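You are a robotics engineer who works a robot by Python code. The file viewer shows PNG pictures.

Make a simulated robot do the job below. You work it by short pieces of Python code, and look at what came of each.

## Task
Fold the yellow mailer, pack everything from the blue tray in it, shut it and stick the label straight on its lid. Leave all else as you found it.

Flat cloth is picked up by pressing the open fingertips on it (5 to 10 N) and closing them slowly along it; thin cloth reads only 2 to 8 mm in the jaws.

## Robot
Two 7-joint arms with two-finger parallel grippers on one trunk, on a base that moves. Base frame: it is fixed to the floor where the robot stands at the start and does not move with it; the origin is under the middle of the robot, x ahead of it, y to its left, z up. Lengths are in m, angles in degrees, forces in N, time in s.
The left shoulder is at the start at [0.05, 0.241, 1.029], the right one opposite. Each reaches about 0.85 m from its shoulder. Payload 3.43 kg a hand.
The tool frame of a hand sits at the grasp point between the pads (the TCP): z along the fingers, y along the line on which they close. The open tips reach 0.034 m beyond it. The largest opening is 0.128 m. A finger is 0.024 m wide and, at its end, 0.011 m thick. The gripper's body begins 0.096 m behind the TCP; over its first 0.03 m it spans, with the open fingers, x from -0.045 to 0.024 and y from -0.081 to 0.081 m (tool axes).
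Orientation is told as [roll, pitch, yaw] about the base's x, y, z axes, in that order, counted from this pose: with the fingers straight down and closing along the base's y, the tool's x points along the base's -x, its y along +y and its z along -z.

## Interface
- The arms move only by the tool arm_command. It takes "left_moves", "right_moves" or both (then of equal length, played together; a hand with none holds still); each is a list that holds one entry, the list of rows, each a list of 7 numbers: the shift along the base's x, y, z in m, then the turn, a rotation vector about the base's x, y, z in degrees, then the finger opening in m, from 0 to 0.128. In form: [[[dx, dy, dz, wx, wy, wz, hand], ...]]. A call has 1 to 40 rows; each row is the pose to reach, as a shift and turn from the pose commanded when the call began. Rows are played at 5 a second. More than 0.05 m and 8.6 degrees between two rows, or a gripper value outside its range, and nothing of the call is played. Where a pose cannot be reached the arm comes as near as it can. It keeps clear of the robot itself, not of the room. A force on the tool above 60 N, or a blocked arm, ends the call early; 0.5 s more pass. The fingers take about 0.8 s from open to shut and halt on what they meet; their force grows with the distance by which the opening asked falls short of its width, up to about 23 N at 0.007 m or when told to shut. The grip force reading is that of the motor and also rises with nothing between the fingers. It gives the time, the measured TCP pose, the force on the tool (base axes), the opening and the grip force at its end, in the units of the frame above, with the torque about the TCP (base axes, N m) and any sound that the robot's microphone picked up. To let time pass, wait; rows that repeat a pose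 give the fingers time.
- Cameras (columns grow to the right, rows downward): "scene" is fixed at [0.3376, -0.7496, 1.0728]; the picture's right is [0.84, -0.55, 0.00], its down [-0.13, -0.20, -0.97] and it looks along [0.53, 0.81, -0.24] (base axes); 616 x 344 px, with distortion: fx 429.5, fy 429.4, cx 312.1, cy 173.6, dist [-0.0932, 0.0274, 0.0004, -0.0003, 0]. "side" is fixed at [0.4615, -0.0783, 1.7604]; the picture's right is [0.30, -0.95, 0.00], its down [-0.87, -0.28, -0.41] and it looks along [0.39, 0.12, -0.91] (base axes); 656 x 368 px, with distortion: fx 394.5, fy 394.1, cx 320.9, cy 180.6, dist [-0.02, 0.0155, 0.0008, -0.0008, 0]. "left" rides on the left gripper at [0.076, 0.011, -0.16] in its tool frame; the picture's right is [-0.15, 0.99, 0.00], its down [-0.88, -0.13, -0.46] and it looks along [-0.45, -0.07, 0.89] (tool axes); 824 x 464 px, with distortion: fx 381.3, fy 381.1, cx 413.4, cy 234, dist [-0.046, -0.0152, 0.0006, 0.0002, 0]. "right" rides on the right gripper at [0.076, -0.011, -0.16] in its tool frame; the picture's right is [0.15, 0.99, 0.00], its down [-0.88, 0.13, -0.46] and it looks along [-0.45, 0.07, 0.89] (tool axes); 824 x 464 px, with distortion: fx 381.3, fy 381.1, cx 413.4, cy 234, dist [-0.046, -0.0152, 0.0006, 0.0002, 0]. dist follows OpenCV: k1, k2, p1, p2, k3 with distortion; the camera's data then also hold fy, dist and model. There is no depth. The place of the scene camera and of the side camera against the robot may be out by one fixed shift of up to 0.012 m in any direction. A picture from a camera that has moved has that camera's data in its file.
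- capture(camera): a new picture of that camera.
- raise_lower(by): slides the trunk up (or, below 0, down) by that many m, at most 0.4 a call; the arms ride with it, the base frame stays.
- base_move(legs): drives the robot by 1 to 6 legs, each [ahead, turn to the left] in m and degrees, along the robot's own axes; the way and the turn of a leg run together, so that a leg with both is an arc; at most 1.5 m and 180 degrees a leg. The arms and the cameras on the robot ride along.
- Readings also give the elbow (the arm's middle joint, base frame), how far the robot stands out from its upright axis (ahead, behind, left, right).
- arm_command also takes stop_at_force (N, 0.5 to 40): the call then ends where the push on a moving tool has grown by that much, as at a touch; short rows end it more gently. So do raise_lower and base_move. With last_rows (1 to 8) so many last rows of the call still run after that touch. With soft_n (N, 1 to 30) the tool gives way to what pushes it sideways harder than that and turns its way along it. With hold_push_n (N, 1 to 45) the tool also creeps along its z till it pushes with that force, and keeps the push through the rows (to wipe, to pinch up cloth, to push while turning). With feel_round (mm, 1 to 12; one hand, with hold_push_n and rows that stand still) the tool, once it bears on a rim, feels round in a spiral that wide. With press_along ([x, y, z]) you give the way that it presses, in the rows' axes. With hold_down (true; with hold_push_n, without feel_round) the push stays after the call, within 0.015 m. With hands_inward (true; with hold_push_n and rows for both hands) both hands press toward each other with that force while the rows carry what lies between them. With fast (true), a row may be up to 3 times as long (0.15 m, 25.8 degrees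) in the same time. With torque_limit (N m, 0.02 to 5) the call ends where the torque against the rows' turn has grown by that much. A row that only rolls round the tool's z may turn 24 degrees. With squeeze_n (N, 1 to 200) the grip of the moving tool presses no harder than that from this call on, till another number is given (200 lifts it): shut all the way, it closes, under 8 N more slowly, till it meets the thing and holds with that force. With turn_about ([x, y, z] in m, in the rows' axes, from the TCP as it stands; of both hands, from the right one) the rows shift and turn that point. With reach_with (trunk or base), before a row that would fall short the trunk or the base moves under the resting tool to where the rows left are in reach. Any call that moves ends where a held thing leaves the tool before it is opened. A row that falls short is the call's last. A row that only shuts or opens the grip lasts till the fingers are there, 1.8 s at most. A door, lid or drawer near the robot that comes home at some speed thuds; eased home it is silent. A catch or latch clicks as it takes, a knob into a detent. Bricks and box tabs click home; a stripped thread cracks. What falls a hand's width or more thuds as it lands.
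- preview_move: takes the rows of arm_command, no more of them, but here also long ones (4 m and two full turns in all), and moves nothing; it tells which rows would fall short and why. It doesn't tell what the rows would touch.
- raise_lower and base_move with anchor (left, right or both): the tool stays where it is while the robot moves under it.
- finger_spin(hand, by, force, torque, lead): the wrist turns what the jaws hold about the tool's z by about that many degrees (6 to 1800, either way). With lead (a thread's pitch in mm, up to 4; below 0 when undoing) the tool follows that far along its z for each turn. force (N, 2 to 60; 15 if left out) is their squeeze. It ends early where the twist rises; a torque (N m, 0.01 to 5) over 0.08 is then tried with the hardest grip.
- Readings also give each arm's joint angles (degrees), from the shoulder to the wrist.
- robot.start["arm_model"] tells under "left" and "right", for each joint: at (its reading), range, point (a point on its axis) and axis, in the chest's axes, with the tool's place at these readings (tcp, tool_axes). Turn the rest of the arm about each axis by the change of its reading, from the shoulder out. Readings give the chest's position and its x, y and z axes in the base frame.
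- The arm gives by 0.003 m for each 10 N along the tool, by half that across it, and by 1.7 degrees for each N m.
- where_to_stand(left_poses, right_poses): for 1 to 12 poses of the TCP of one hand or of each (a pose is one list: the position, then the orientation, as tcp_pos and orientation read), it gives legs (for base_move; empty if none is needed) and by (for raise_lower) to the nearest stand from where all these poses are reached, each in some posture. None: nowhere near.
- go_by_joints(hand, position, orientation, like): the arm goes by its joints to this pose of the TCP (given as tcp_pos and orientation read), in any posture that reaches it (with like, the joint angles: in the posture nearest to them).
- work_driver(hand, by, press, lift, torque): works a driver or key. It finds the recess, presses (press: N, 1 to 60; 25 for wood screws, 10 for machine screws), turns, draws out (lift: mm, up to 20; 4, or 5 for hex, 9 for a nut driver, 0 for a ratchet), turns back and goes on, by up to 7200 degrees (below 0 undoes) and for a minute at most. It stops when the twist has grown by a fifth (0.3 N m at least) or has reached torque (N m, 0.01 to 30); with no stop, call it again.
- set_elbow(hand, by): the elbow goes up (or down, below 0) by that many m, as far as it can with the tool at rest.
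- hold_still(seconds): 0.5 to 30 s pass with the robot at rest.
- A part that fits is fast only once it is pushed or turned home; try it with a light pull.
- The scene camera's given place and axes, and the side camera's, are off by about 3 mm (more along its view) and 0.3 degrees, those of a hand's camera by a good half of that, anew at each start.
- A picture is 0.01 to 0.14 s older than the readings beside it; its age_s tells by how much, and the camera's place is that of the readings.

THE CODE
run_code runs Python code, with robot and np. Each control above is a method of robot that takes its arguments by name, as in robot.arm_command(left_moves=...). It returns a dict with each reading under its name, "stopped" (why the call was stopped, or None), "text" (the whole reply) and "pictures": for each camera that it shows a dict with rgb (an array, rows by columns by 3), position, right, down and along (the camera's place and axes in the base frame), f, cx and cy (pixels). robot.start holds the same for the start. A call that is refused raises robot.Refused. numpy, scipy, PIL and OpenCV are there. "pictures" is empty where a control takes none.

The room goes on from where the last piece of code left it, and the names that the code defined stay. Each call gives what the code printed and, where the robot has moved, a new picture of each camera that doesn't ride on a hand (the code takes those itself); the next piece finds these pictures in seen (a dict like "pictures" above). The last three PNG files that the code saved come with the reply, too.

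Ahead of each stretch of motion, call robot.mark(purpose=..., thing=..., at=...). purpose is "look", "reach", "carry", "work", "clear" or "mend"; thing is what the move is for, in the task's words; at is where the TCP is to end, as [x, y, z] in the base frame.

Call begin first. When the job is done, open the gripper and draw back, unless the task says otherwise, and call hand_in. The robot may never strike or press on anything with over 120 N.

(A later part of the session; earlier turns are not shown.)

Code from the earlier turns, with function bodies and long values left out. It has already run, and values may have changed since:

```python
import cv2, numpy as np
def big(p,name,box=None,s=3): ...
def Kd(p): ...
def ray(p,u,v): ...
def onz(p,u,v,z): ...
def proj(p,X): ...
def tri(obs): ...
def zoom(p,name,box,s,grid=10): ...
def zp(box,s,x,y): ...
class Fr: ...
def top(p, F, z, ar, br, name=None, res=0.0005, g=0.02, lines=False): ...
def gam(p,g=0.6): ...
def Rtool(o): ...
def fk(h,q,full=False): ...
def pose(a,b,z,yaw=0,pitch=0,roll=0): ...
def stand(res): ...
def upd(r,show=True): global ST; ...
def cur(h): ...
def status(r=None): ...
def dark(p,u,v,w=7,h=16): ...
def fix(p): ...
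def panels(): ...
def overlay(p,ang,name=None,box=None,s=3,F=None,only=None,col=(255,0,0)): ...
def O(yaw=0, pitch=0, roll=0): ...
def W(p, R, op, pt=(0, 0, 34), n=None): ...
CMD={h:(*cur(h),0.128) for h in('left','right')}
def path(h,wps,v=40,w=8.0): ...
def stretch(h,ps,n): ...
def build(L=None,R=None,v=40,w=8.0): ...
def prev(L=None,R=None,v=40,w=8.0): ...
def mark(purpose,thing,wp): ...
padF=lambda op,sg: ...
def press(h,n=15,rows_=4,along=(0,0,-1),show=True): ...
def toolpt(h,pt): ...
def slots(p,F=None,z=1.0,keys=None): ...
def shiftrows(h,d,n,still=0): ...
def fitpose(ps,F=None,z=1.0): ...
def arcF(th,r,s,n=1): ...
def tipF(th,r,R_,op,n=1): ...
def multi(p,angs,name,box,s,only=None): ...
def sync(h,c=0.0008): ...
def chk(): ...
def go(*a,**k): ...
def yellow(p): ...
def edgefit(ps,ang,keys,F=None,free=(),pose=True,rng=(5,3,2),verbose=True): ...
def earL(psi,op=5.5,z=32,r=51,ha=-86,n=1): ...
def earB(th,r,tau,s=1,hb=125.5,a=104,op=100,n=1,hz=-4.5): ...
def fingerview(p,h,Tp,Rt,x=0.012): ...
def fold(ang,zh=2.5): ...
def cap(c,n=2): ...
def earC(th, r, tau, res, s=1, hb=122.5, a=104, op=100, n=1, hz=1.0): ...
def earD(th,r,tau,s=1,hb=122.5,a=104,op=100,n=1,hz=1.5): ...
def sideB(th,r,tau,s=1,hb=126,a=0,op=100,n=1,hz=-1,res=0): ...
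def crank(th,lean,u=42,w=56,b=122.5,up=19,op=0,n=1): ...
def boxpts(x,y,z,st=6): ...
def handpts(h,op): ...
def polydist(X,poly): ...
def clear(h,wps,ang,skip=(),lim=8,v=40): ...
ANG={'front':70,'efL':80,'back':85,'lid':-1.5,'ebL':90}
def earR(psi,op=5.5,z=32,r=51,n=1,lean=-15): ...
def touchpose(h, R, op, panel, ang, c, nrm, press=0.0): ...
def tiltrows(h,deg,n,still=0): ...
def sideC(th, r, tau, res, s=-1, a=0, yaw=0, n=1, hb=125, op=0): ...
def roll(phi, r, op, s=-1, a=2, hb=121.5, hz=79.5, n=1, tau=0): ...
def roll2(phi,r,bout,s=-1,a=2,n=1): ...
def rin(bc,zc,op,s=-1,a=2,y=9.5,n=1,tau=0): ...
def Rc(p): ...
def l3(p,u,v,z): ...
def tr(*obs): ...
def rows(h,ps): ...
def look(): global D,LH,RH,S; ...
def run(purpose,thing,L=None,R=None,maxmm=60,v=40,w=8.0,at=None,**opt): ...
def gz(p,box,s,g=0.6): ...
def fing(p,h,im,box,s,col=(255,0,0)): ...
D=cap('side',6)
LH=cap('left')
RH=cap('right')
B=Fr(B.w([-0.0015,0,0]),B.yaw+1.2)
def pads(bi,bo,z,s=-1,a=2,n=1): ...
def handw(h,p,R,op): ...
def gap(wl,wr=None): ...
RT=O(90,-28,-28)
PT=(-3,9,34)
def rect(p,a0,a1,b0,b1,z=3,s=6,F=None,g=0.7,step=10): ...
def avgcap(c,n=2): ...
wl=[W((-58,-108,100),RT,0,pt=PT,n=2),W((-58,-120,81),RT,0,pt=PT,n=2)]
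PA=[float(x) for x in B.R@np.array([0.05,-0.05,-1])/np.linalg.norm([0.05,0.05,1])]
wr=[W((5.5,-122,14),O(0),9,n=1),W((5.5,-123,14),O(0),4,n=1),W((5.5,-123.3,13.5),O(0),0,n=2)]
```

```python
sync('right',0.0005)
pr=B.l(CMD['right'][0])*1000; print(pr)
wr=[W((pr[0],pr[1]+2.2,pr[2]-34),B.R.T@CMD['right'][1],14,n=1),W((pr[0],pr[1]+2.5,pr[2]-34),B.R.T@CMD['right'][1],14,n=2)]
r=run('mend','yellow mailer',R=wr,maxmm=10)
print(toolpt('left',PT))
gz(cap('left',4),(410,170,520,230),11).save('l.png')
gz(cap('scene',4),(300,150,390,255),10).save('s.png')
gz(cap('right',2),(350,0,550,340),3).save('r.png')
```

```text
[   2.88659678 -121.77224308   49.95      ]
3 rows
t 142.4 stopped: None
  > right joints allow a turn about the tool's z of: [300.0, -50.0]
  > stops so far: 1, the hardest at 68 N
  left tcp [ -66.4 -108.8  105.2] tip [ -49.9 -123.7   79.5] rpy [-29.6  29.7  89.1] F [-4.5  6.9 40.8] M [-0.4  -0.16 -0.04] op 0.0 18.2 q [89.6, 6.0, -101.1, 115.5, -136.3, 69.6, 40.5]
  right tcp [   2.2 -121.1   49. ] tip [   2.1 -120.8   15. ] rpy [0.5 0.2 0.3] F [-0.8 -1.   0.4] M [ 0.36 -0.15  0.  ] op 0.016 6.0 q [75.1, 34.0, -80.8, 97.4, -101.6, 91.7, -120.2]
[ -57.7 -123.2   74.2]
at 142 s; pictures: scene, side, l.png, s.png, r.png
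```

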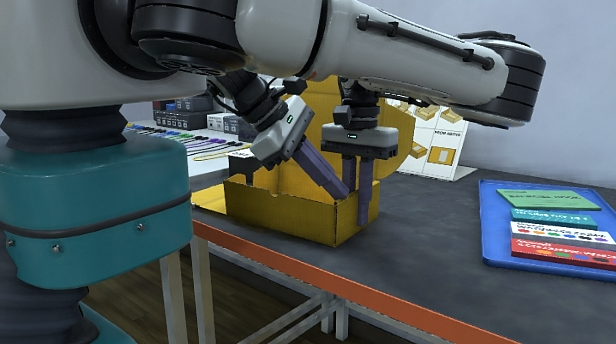

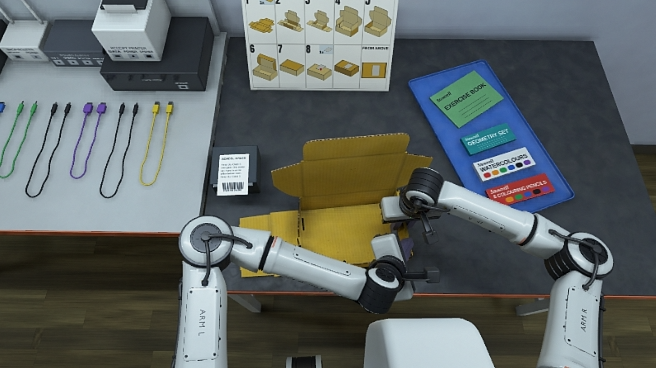

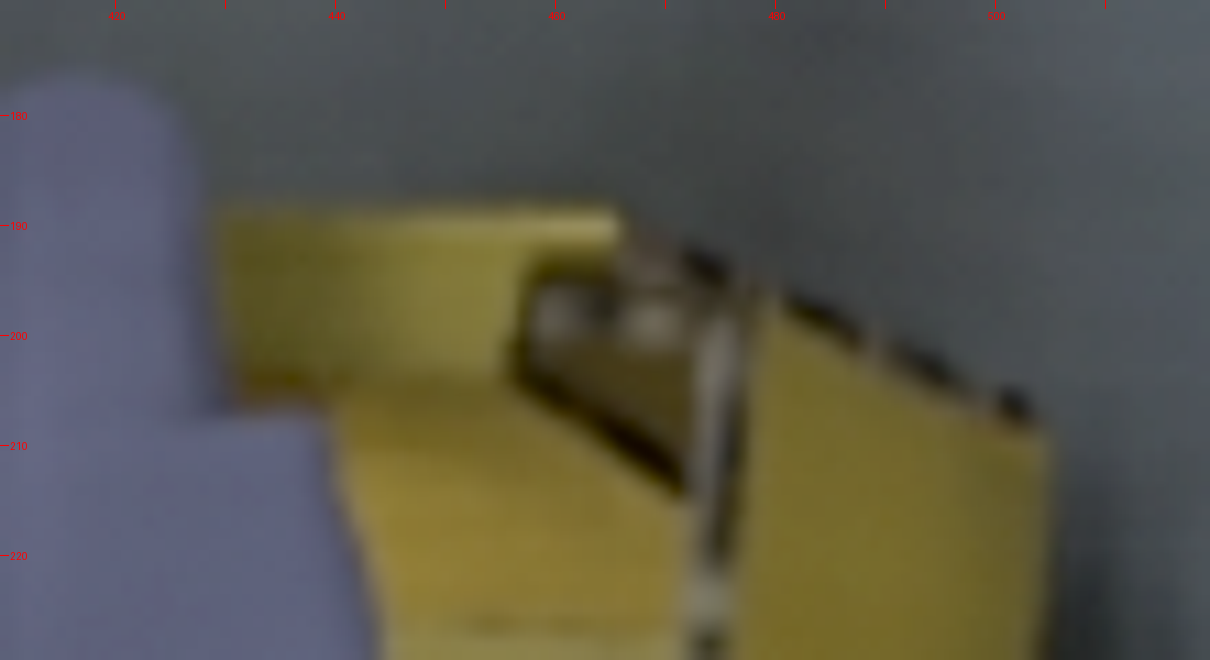

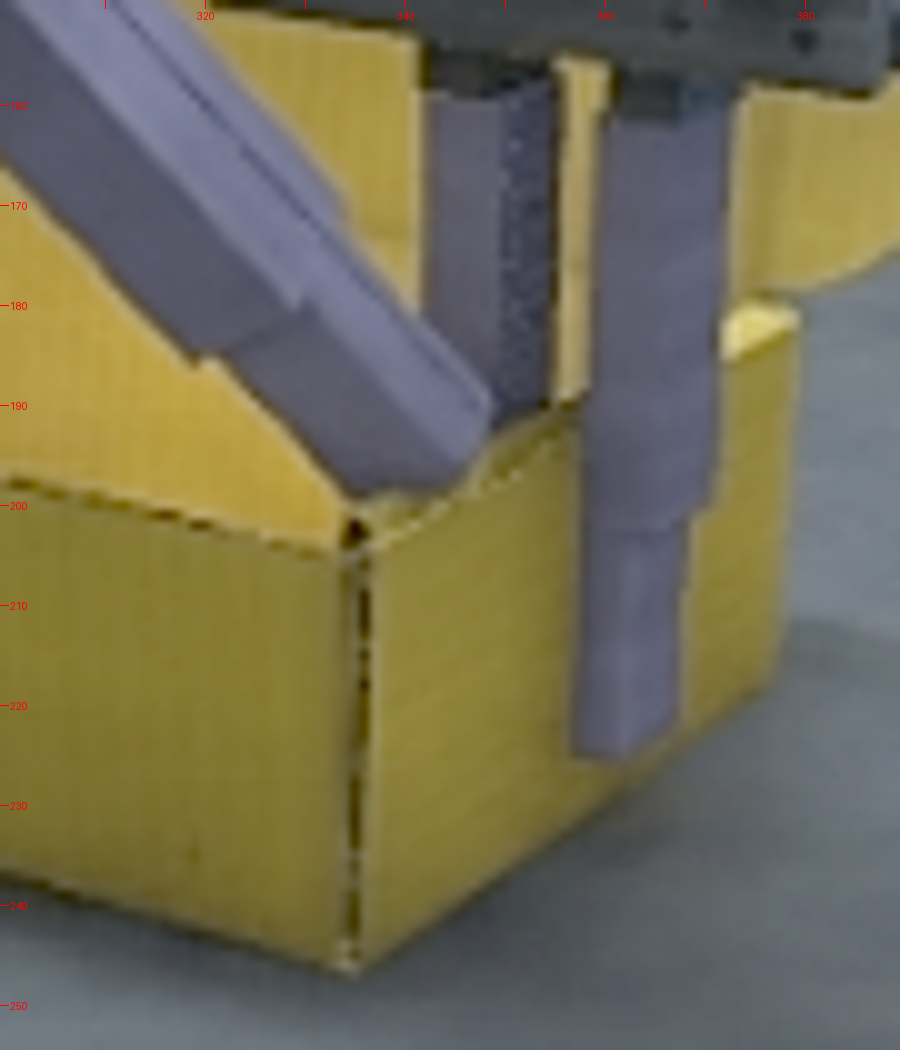

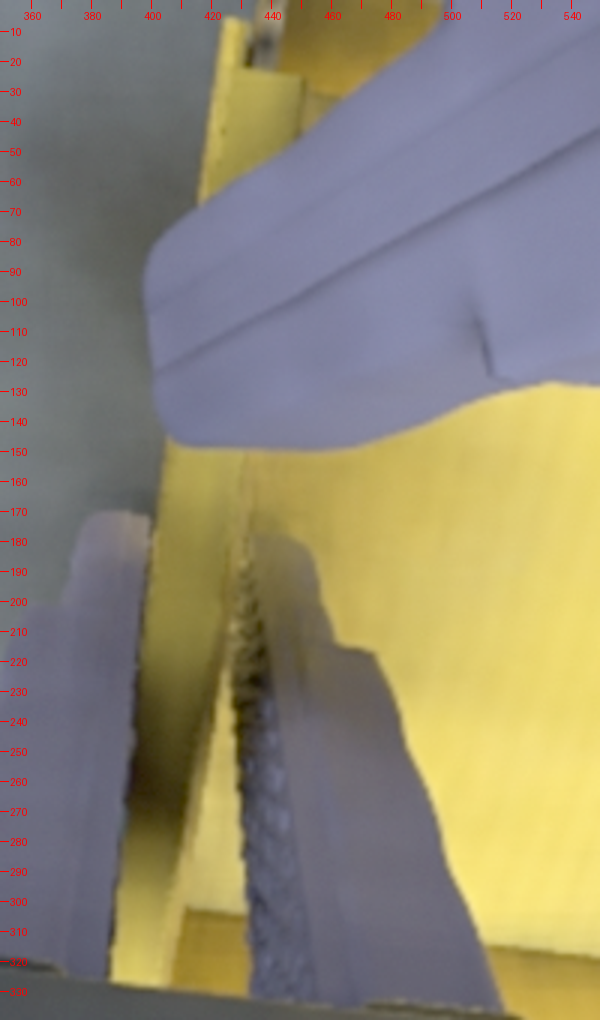

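```python
sync('left',0.0005); sync('right',0.0005)
ANG.update(back=84,front=84)
wl=[W((-58,-112,100),RT,0,pt=PT,n=2),W((-48,-60,118),O(90,-24,-24),0,n=1),W((-10,80,112),O(90,-6,-6),60),W((0,129.5,88),O(90),78,n=2)]
wr=[W((3,-121,15),O(0),14,n=2),W((3,-121,30),O(0),14,n=4)]
clear('left',wl,ANG,lim=5)
r=run('mend','yellow mailer',L=wl,R=wr,maxmm=320,at='left')
look()
print(slots(LH,B,3)); print(slots(RH,B,3))
F1,A2=edgefit([D],ANG,['front','lid','tuck','duL','outL','inL'],B,free=('back','front'),rng=(6,4,3,2))
multi(LH,[ANG],'l.png',(100,60,724,400),2,only=['ebL','efL','floor','outL'])
```

```text
row 1 ['fing-efR 2', 'fing-outR 1', 'fing-brR -1', 'fing-inR -1']
10 rows
t 143.5 stopped: stopped in row 4 (right hand): the held thing left the tool; the commanded pose is now the measured one
  > left joints allow a turn about the tool's z of: [200.0, -180.0]
  > right joints allow a turn about the tool's z of: [300.0, -50.0]
  > stops so far: 1, the hardest at 68 N
  > stopped in row 4 (right hand): the held thing left the tool; the commanded pose is now the measured one
  left tcp [-66.7 -95.6 126.4] tip [ -51.4 -108.9   99.1] rpy [-26.3  26.4  90.8] F [-0.7 -0.   0.1] M [0.02 0.   0.02] op 0.0 18.3 q [92.9, 7.6, -97.4, 116.2, -126.6, 71.8, 36.1]
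  right tcp [   5.1 -120.6   49.3] tip [   5.  -120.5   15.3] rpy [0.1 0.2 0. ] F [-0.1 -0.1 -1.3] M [-0.02 -0.    0.  ] op 0.0138 1.3 q [75.5, 33.3, -80.9, 97.1, -101.6, 92.4, -119.5]
{}
{'LR': (array([ 43.98603013, 122.99356171,   3.        ]), array([747.8245025 , 291.48747229]), np.float64(34.0), np.float64(4.25))}
edgefit [-0.4  1.   0.8 84.1 91.3] n [106] med 0.16 | in BT [-14.2  -4.    0. ] 3.19
at 144 s; pictures: scene, side, h.png, l.png
```

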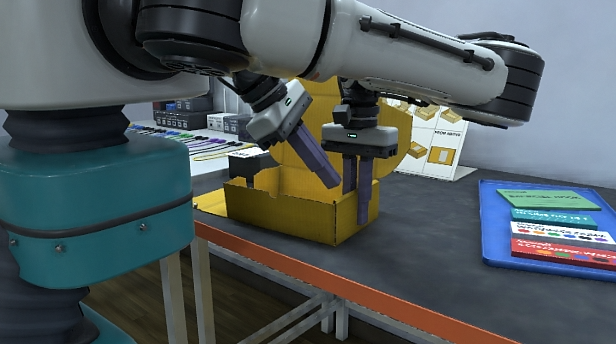

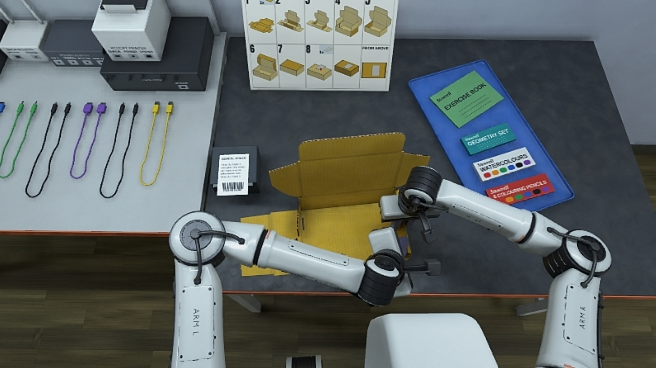

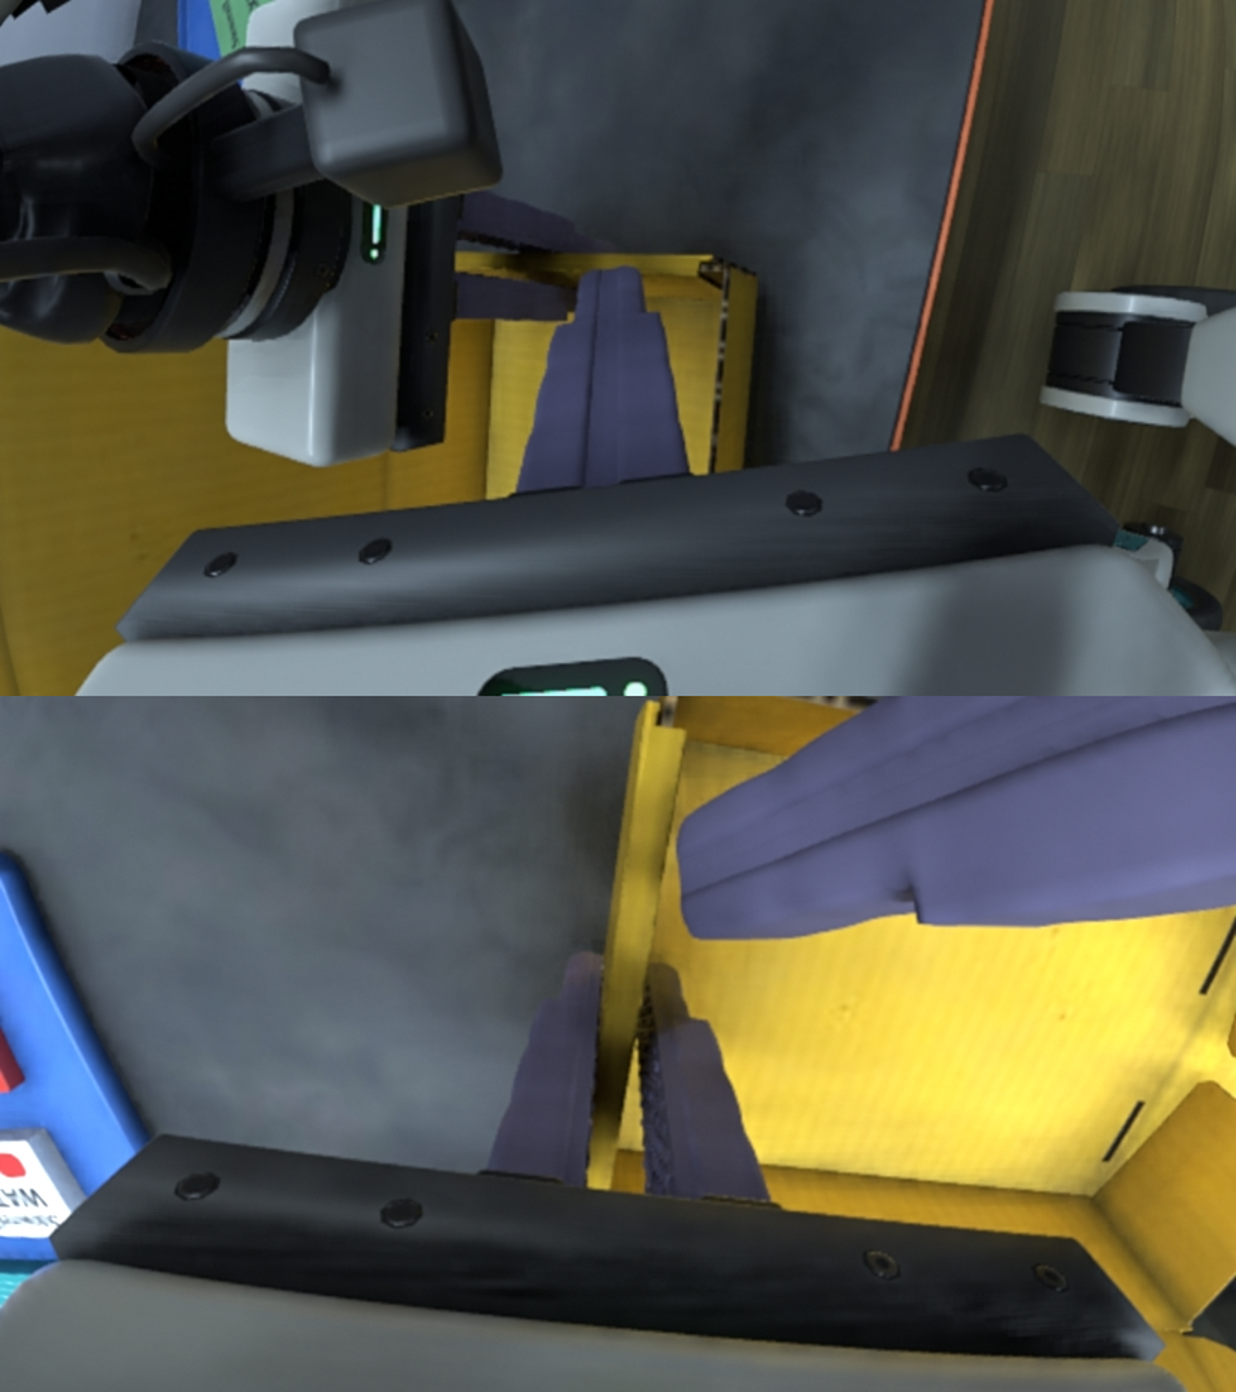

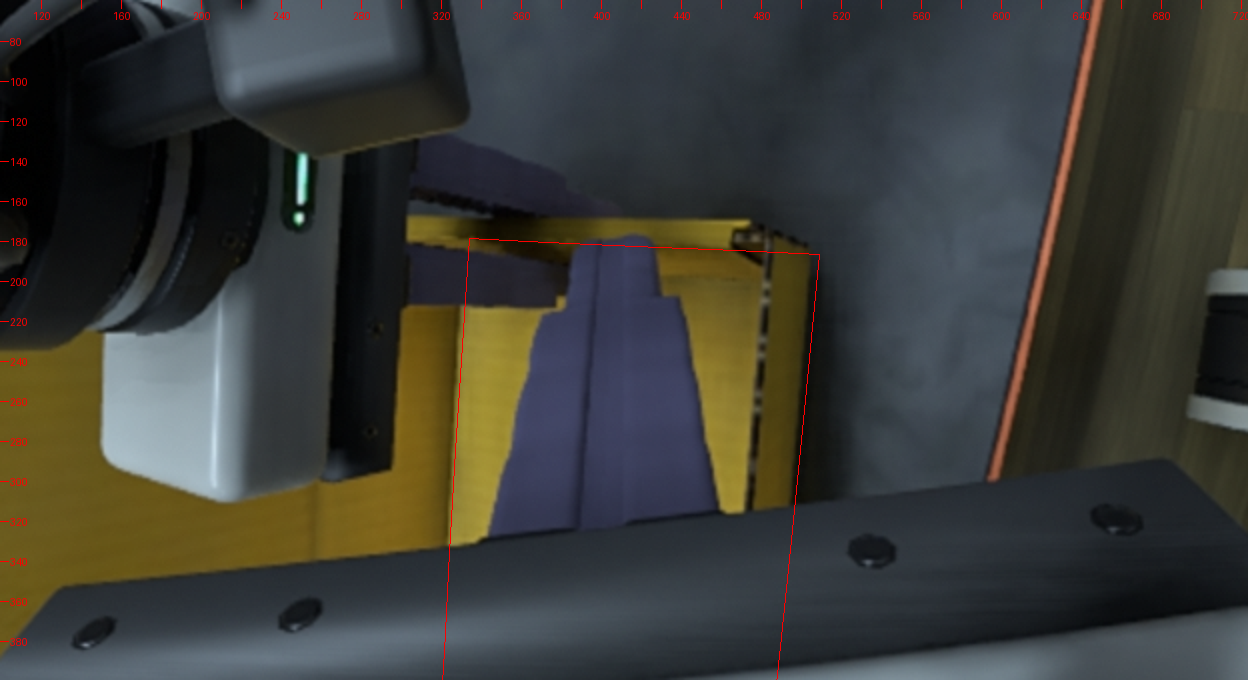

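```python
B=Fr(B.w([0.0015,0.001,0]),B.yaw+0.6)
for h in('left','right'): p,R=cur(h); CMD[h]=(p,R,CMD[h][2])
CMD['left']=(CMD['left'][0],CMD['left'][1],0.0); CMD['right']=(CMD['right'][0],CMD['right'][1],0.014)
pr=B.l(CMD['right'][0])*1000; print(pr)
wl=[W((-46,-65,118),O(90,-24,-24),0,n=1),W((-10,80,112),O(90,-6,-6),60),W((0,129.5,88),O(90),78,n=2)]
wr=[W((pr[0],pr[1],28),O(0),14,n=4)]
r=run('mend','yellow mailer',L=wl,R=wr,maxmm=320,at='left')
look()
print(slots(LH,B,3)); print(slots(RH,B,3))
F1,A2=edgefit([D],ANG,['lid','tuck','duL','outL','inL'],B,free=('back',),rng=(6,4,3,2))
multi(LH,[ANG],'l.png',(100,60,724,400),2,only=['ebL','efL','floor','outL'])
```

```text
[   2.3650601 -121.5827547   49.3      ]
7 rows
t 145.4 stopped: None
  > left joints allow a turn about the tool's z of: [150.0, -190.0]
  > right joints allow a turn about the tool's z of: [300.0, -50.0]
  > stops so far: 1, the hardest at 68 N
  left tcp [  0.4 130.  120.5] tip [  0.5 129.8  86.5] rpy [-0.1  0.4 90. ] F [ 0.3 -1.   0.2] M [ 0.01  0.08 -0.02] op 0.0784 0.0 q [98.1, 31.3, -97.1, 100.1, -83.8, 85.7, -19.1]
  right tcp [   2.6 -122.    62.7] tip [   2.6 -122.    28.7] rpy [ 0.   0.1 -0.2] F [-0.6 -0.6 -0.2] M [ 0.    0.03 -0.02] op 0.0138 1.4 q [76.8, 33.3, -80.1, 97.5, -100.3, 93.9, -119.7]
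{'LF': (array([-39.81010864, 117.16544639,   3.        ]), array([464.65958397, 133.46502119]), np.float64(33.25), np.float64(4.25)), 'LR': (array([ 46.34573748, 116.59393324,   3.        ]), array([348.08256954, 149.89163137]), np.float64(33.25), np.float64(4.5))}
{'LR': (array([ 46.20150972, 120.14572671,   3.        ]), array([733.04960839, 285.37527596]), np.float64(33.25), np.float64(4.25))}
edgefit [-0.6  0.4  0.4 83.1] n [84] med 0.35 | in BT [-12.9  -3.6   0. ] 3.37
at 145 s; pictures: scene, side, h.png, l.png
```

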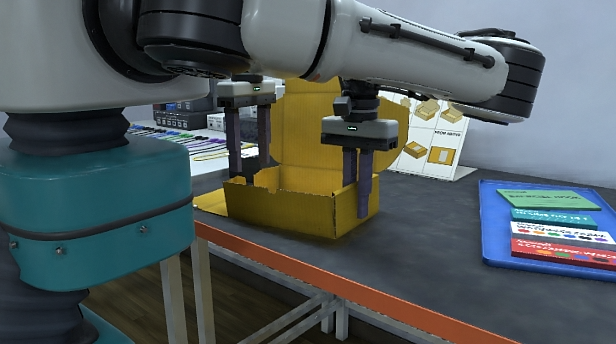

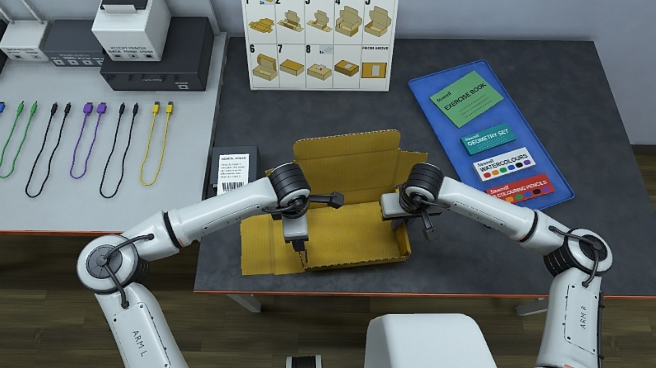

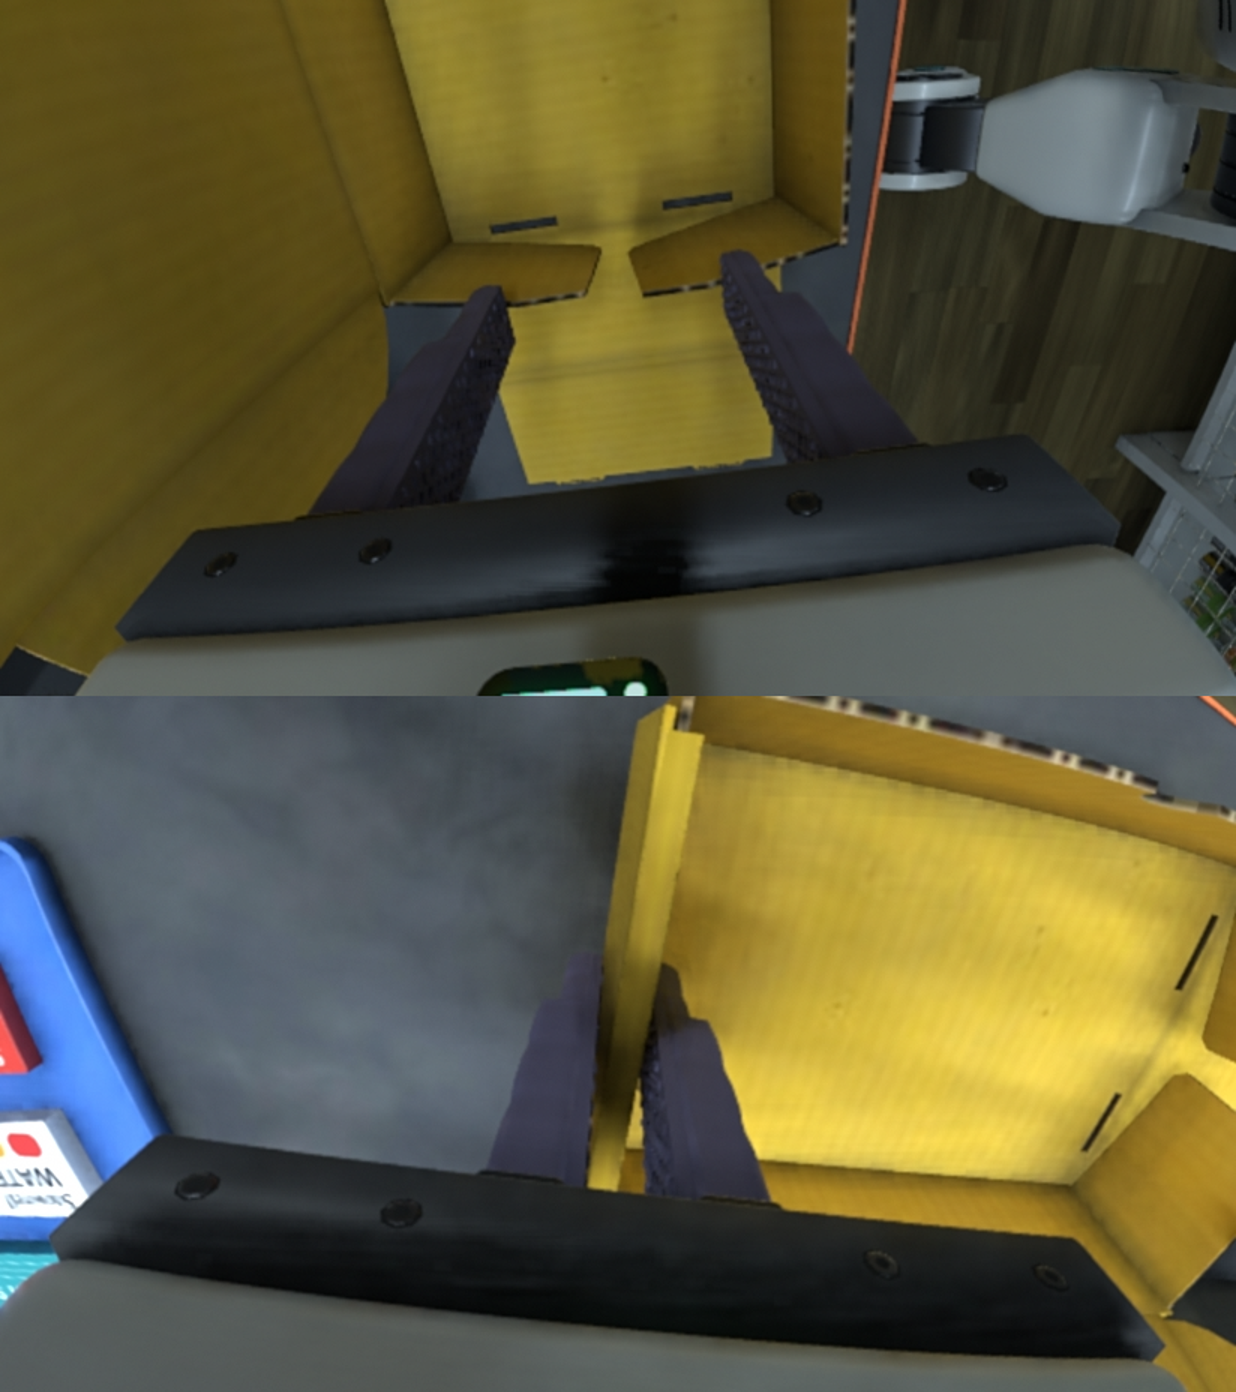

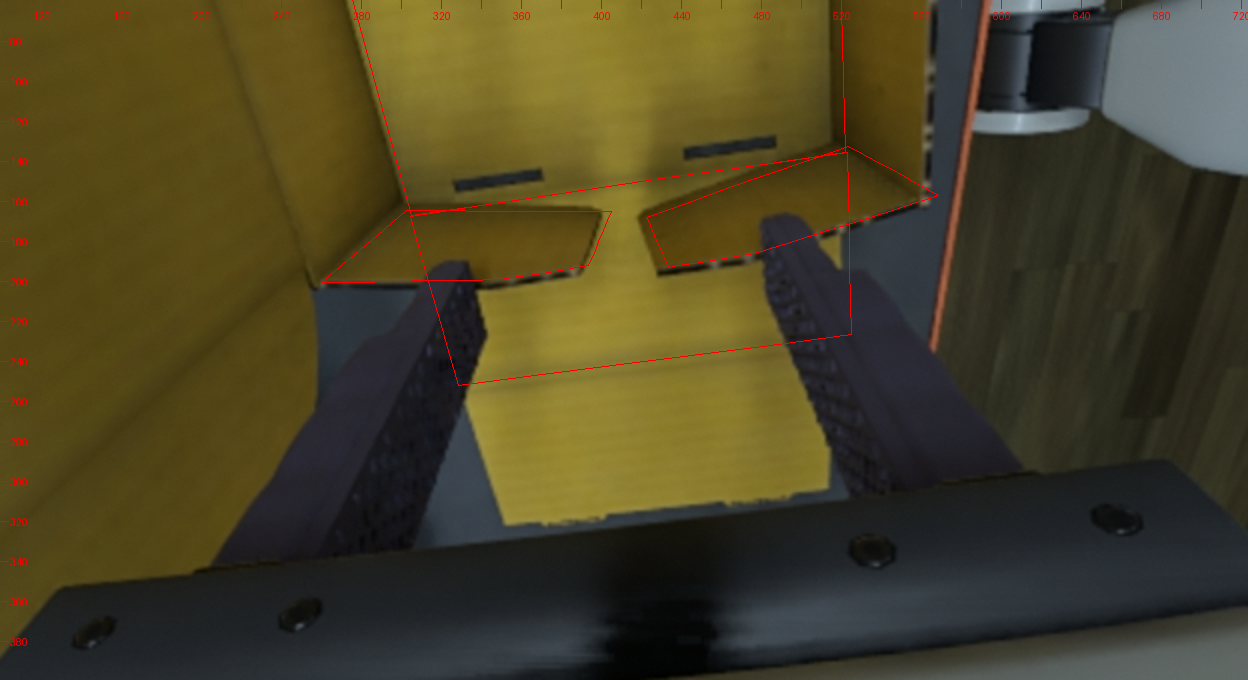

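```python
seq=[(2,76,78),(2,67,78),(2,64,78),(2,63.5,78),(2,62.5,74),(2,61,69),(2,60,65)]
wps=[W((a,130,z),O(90),op,n=1) for a,z,op in seq]
r=run('mend','yellow mailer',L=wps,maxmm=40)
look()
print(slots(LH,B,3)); print(slots(RH,B,3))
A1=dict(ANG,back=89,front=89)
F1,A2=edgefit([D],A1,['lid','tuck','duL','outL','inL'],B,free=('back',),rng=(6,4,3,2))
gz(cap('scene',4),(210,150,390,255),7).save('s.png')
```

```text
7 rows
t 146.9 stopped: None
  > left joints allow a turn about the tool's z of: [150.0, -190.0]
  > stops so far: 1, the hardest at 68 N
  left tcp [  1.3 130.2 102.9] tip [  1.7 130.1  68.9] rpy [-0.8  0.1 90. ] F [-2.7  1.5 20. ] M [ 0.07 -0.12  0.04] op 0.0636 0.0 q [96.3, 31.2, -98.1, 100.1, -86.2, 84.0, -18.8]
  right tcp [   1.8 -121.1   61.6] tip [   1.8 -121.1   27.6] rpy [ 0.1  0.  -0.2] F [ 0.   1.1 -0.8] M [ 0.04 -0.01 -0.03] op 0.0142 1.1 q [76.8, 33.4, -80.1, 97.6, -100.3, 93.8, -119.7]
{'LF': (array([-40.14588656, 116.50510986,   3.        ]), array([472.01355366, 138.09030092]), np.float64(32.25), np.float64(4.0)), 'LR': (array([ 46.533308  , 116.00075988,   3.        ]), array([347.87321091, 155.15040152]), np.float64(32.75), np.float64(4.0))}
{'LF': (array([-42.86622245, 121.20412609,   3.        ]), array([794.08633794, 172.26233334]), np.float64(33.75), np.float64(4.0)), 'LR': (array([ 45.08393054, 120.29616869,   3.        ]), array([730.61457208, 285.45401418]), np.float64(33.25), np.float64(3.75))}
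edgefit [-2.3 -0.  -0.1 88.4] n [77] med 0.4 | in BT [-14.6  -4.1   0. ] 2.91
at 147 s; pictures: scene, side, h.png, s.png
```

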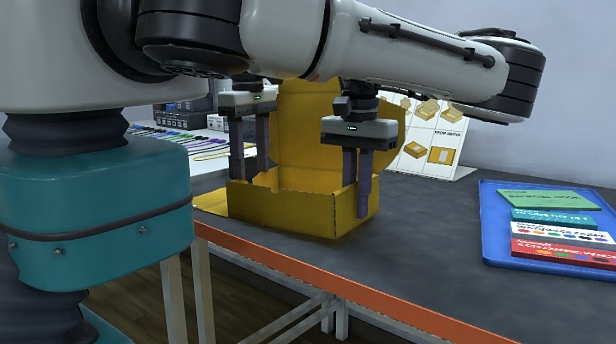

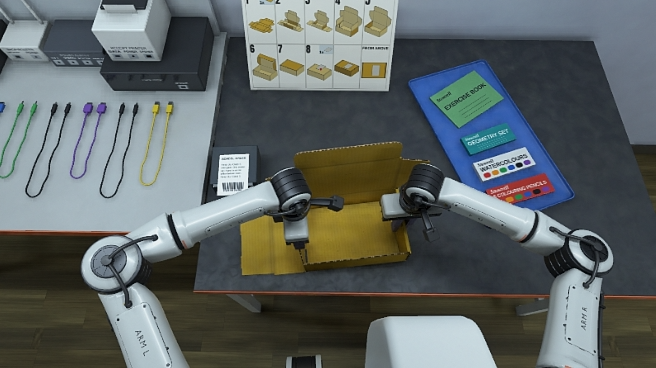

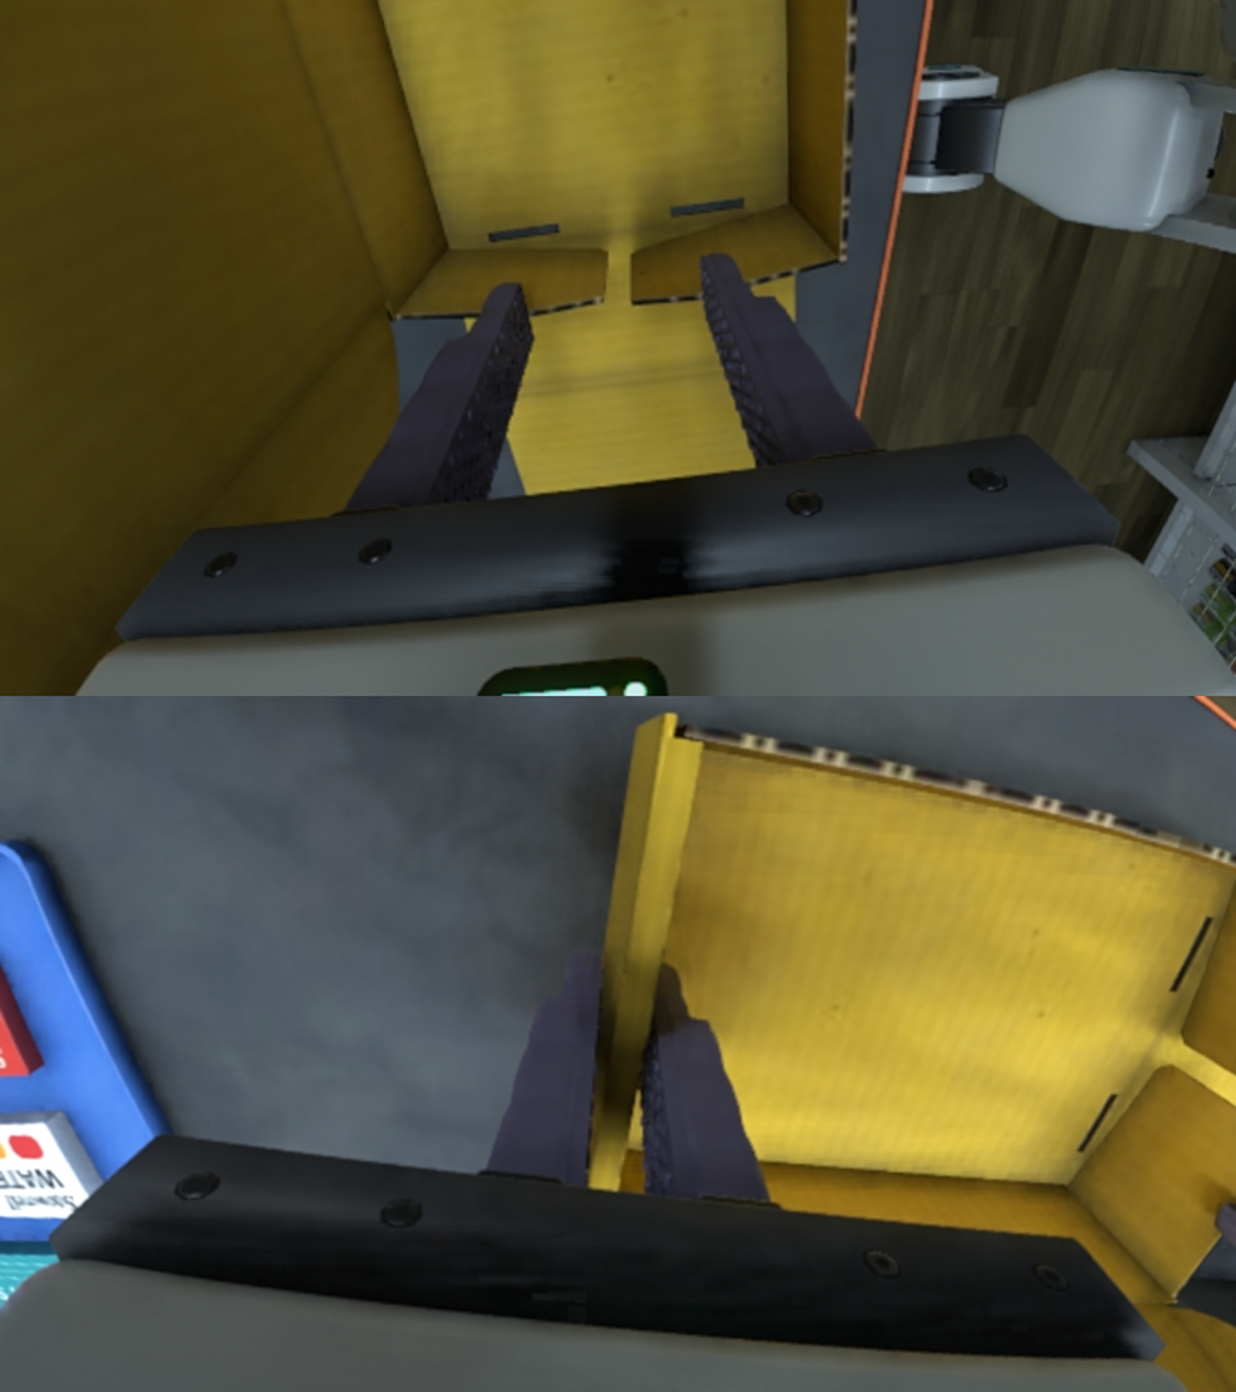

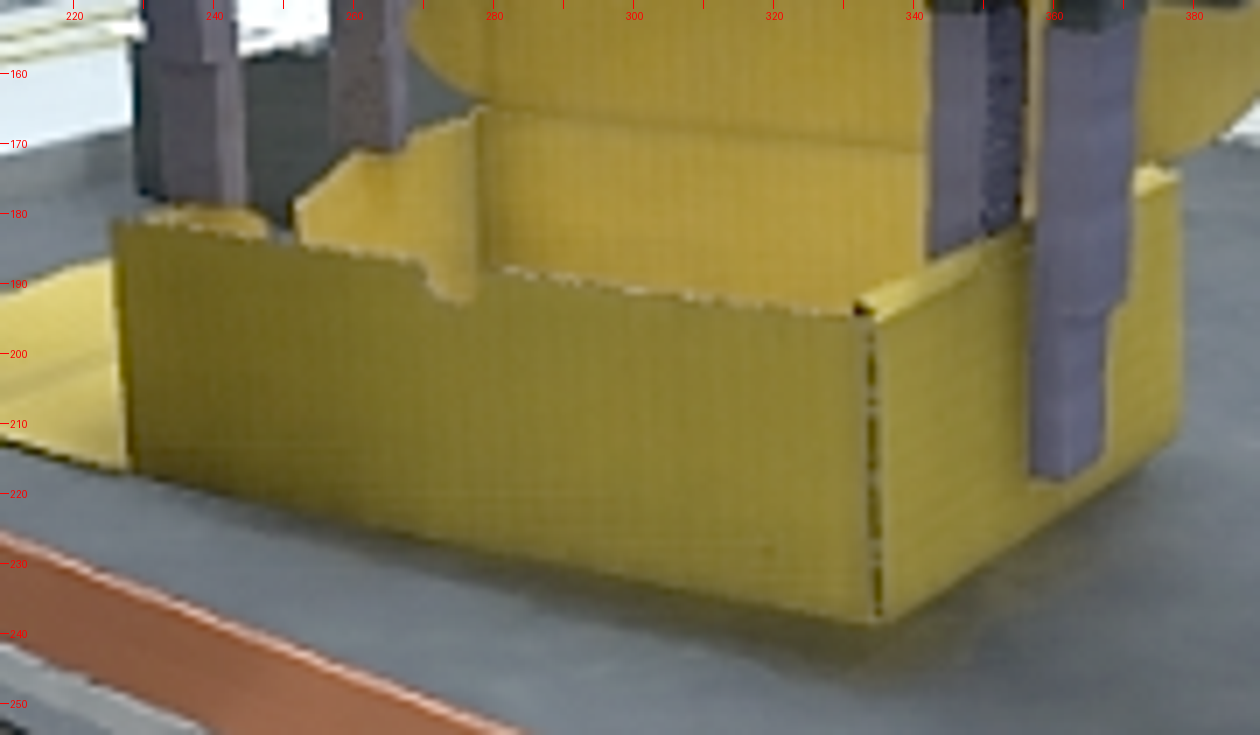

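```python
wr=[W((2,-121.5,20),O(0),14,n=1),W((2,-122.5,15),O(0),8,n=1),W((2,-123,13),O(0),0,n=1)]
r=run('mend','yellow mailer',R=wr,maxmm=20,squeeze_n=200)
r=press('right',38,6); sync('right',0.0005)
look()
gz(cap('scene',4),(300,150,390,255),10).save('s.png')
```

```text
3 rows
t 147.7 stopped: None
  > right joints allow a turn about the tool's z of: [300.0, -50.0]
  > stops so far: 1, the hardest at 68 N
  left tcp [  1.9 127.7 103.3] tip [  2.3 127.5  69.3] rpy [-0.7  0.3 89.9] F [-1.8 -0.3 19. ] M [-0.02 -0.13 -0.04] op 0.0641 0.0 q [96.2, 31.1, -98.0, 100.1, -86.2, 83.8, -18.9]
  right tcp [   0.5 -124.6   49.2] tip [   0.6 -124.6   15.2] rpy [-0.  -0.1 -0.3] F [ 0.9 -2.6  4.9] M [-0.08  0.13  0.  ] op 0.0087 11.7 q [75.6, 33.7, -80.9, 97.6, -101.7, 92.6, -119.8]
t 149.1 stopped: None
  > right joints allow a turn about the tool's z of: [300.0, -50.0]
  > stops so far: 1, the hardest at 68 N
  left tcp [  2.  129.3 103.5] tip [  2.4 129.2  69.5] rpy [-0.8  0.3 90. ] F [ 1.9 -0.3 16. ] M [ 0.03 -0.03 -0.07] op 0.0641 0.1 q [96.1, 31.2, -98.1, 99.9, -86.3, 83.7, -19.1]
  right tcp [   1.8 -122.1   34.5] tip [   2.2 -122.2    0.5] rpy [-0.1 -0.7 -0.3] F [-2.9 -7.2 33.9] M [-0.23  0.22  0.02] op 0.0088 22.9 q [74.2, 33.5, -81.7, 97.0, -103.6, 90.7, -120.0]
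at 149 s; pictures: scene, side, h.png, s.png
```

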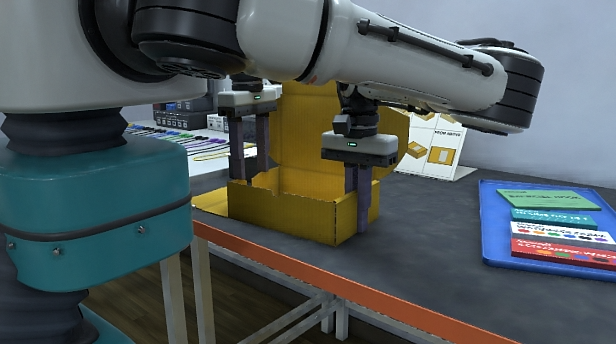

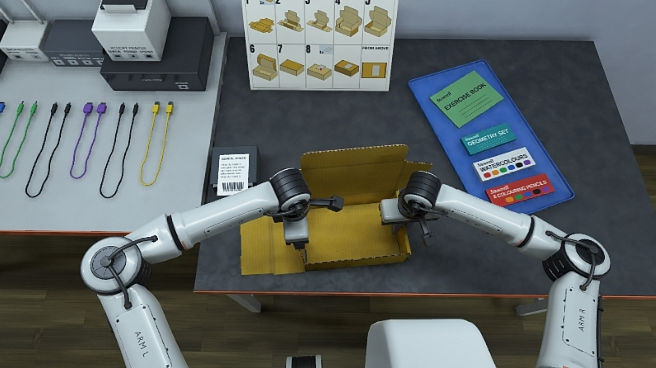

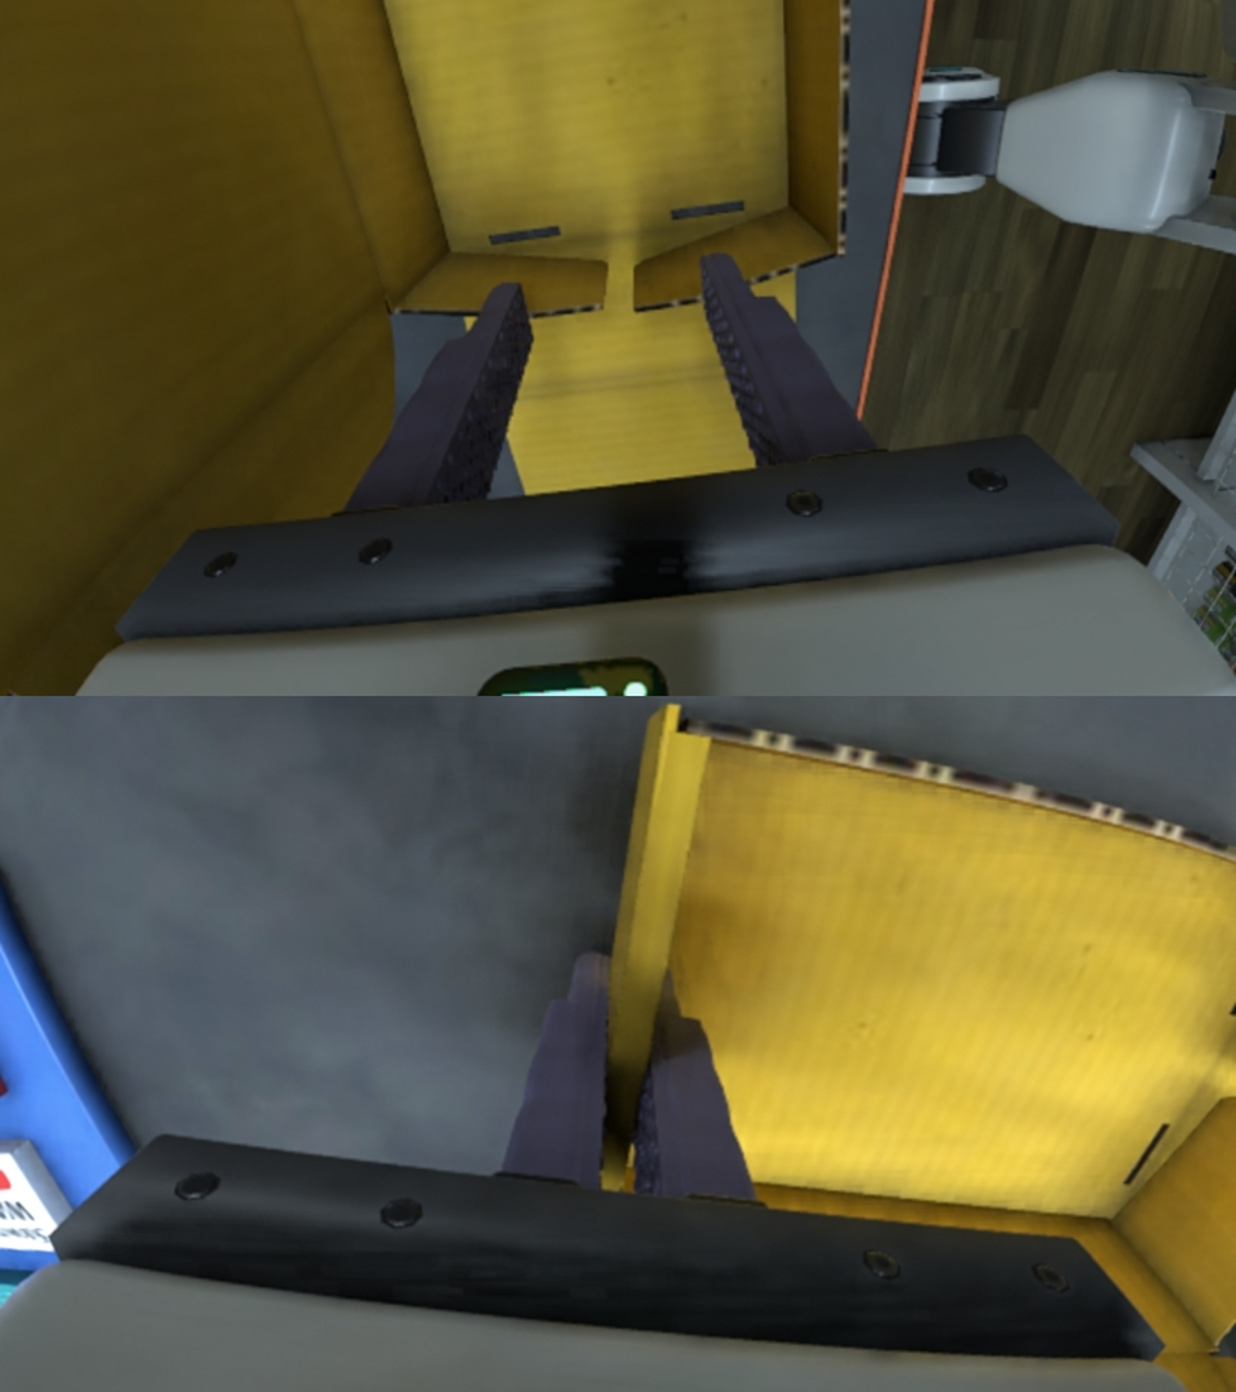

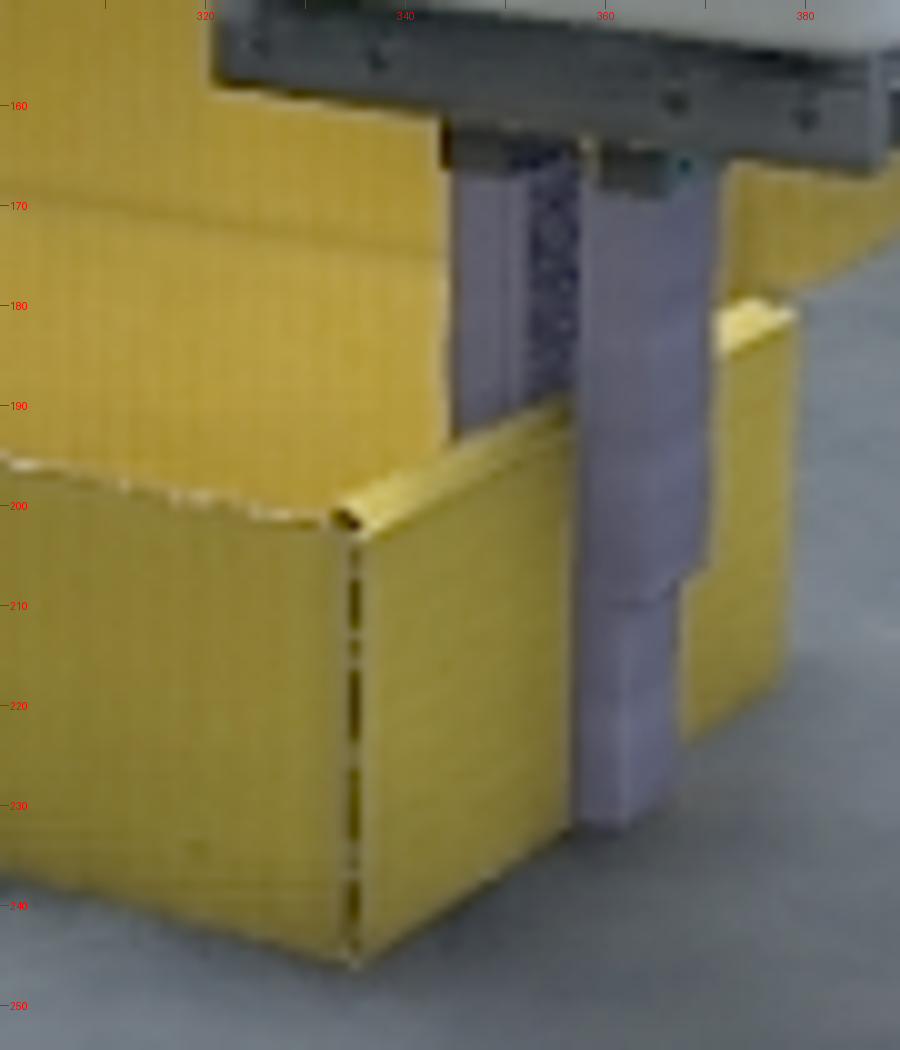

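```python
sync('left',0.0005)
wl=[W((2,130,86),O(90),64,n=1),W((-3,105,108),O(90,-6,-5),50),W((-35,0,116),O(90,-19,-19),0),W((-57,-98,104),RT,0,pt=PT),W((-57,-118.5,81),RT,0,pt=PT,n=1)]
print(min(gap(dict(p=q[0],R=q[1],op=q[2])) for q in path('left',wl)))
r=run('mend','yellow mailer',L=wl,maxmm=300)
PA=[float(x) for x in B.R@np.array([0.05,0.0,-1])/np.linalg.norm([0.05,0.0,1])]
mark('work','yellow mailer',cur('left')[0]-[0,0,0.005])
r=upd(robot.arm_command(left_moves=[[[0,0,0,0,0,0,0.0]]*6],hold_push_n=42,press_along=PA,hold_down=True)); sync('left',0.0005)
print(toolpt('left',PT))
gz(cap('left',4),(410,170,520,230),11).save('l.png')
gz(cap('scene',4),(300,150,390,255),10).save('s.png')
```

```text
9.279129036126431
9 rows
t 152.0 stopped: None
  > left joints allow a turn about the tool's z of: [160.0, -180.0]
  > stops so far: 1, the hardest at 68 N
  left tcp [ -65.2 -105.4  112.1] tip [ -49.5 -119.4   85.4] rpy [-27.6  27.6  89.8] F [-0.4 -0.8 -0.2] M [-0.01  0.03 -0.01] op 0.0001 16.1 q [91.6, 6.2, -99.2, 114.1, -130.0, 70.1, 37.4]
  right tcp [   1.9 -122.1   34.3] tip [   2.3 -122.     0.3] rpy [ 0.1 -0.6 -0.4] F [-6.4 -6.5 35.8] M [-0.15  0.1   0.01] op 0.0088 23.1 q [74.3, 33.7, -81.6, 97.2, -103.4, 90.8, -120.0]
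t 153.4 stopped: None
  > left joints allow a turn about the tool's z of: [140.0, -170.0]
  > stops so far: 1, the hardest at 68 N
  left tcp [ -64.8 -107.3  106.6] tip [ -48.5 -122.2   80.8] rpy [-29.2  29.5  88.8] F [-6.3  7.6 39.4] M [-0.38 -0.1   0.05] op 0.0001 16.0 q [89.7, 6.6, -100.3, 114.8, -134.6, 69.3, 39.0]
  right tcp [   2.  -122.2   34.1] tip [ 2.40e+00 -1.22e+02  1.00e-01] rpy [ 0.4 -0.7 -0.4] F [ -3.4 -10.2  36.8] M [0.09 0.35 0.09] op 0.0088 23.2 q [74.0, 33.8, -81.5, 96.6, -103.3, 90.4, -120.7]
[ -56.3 -121.6   75.5]
at 153 s; pictures: scene, side, l.png, s.png
```

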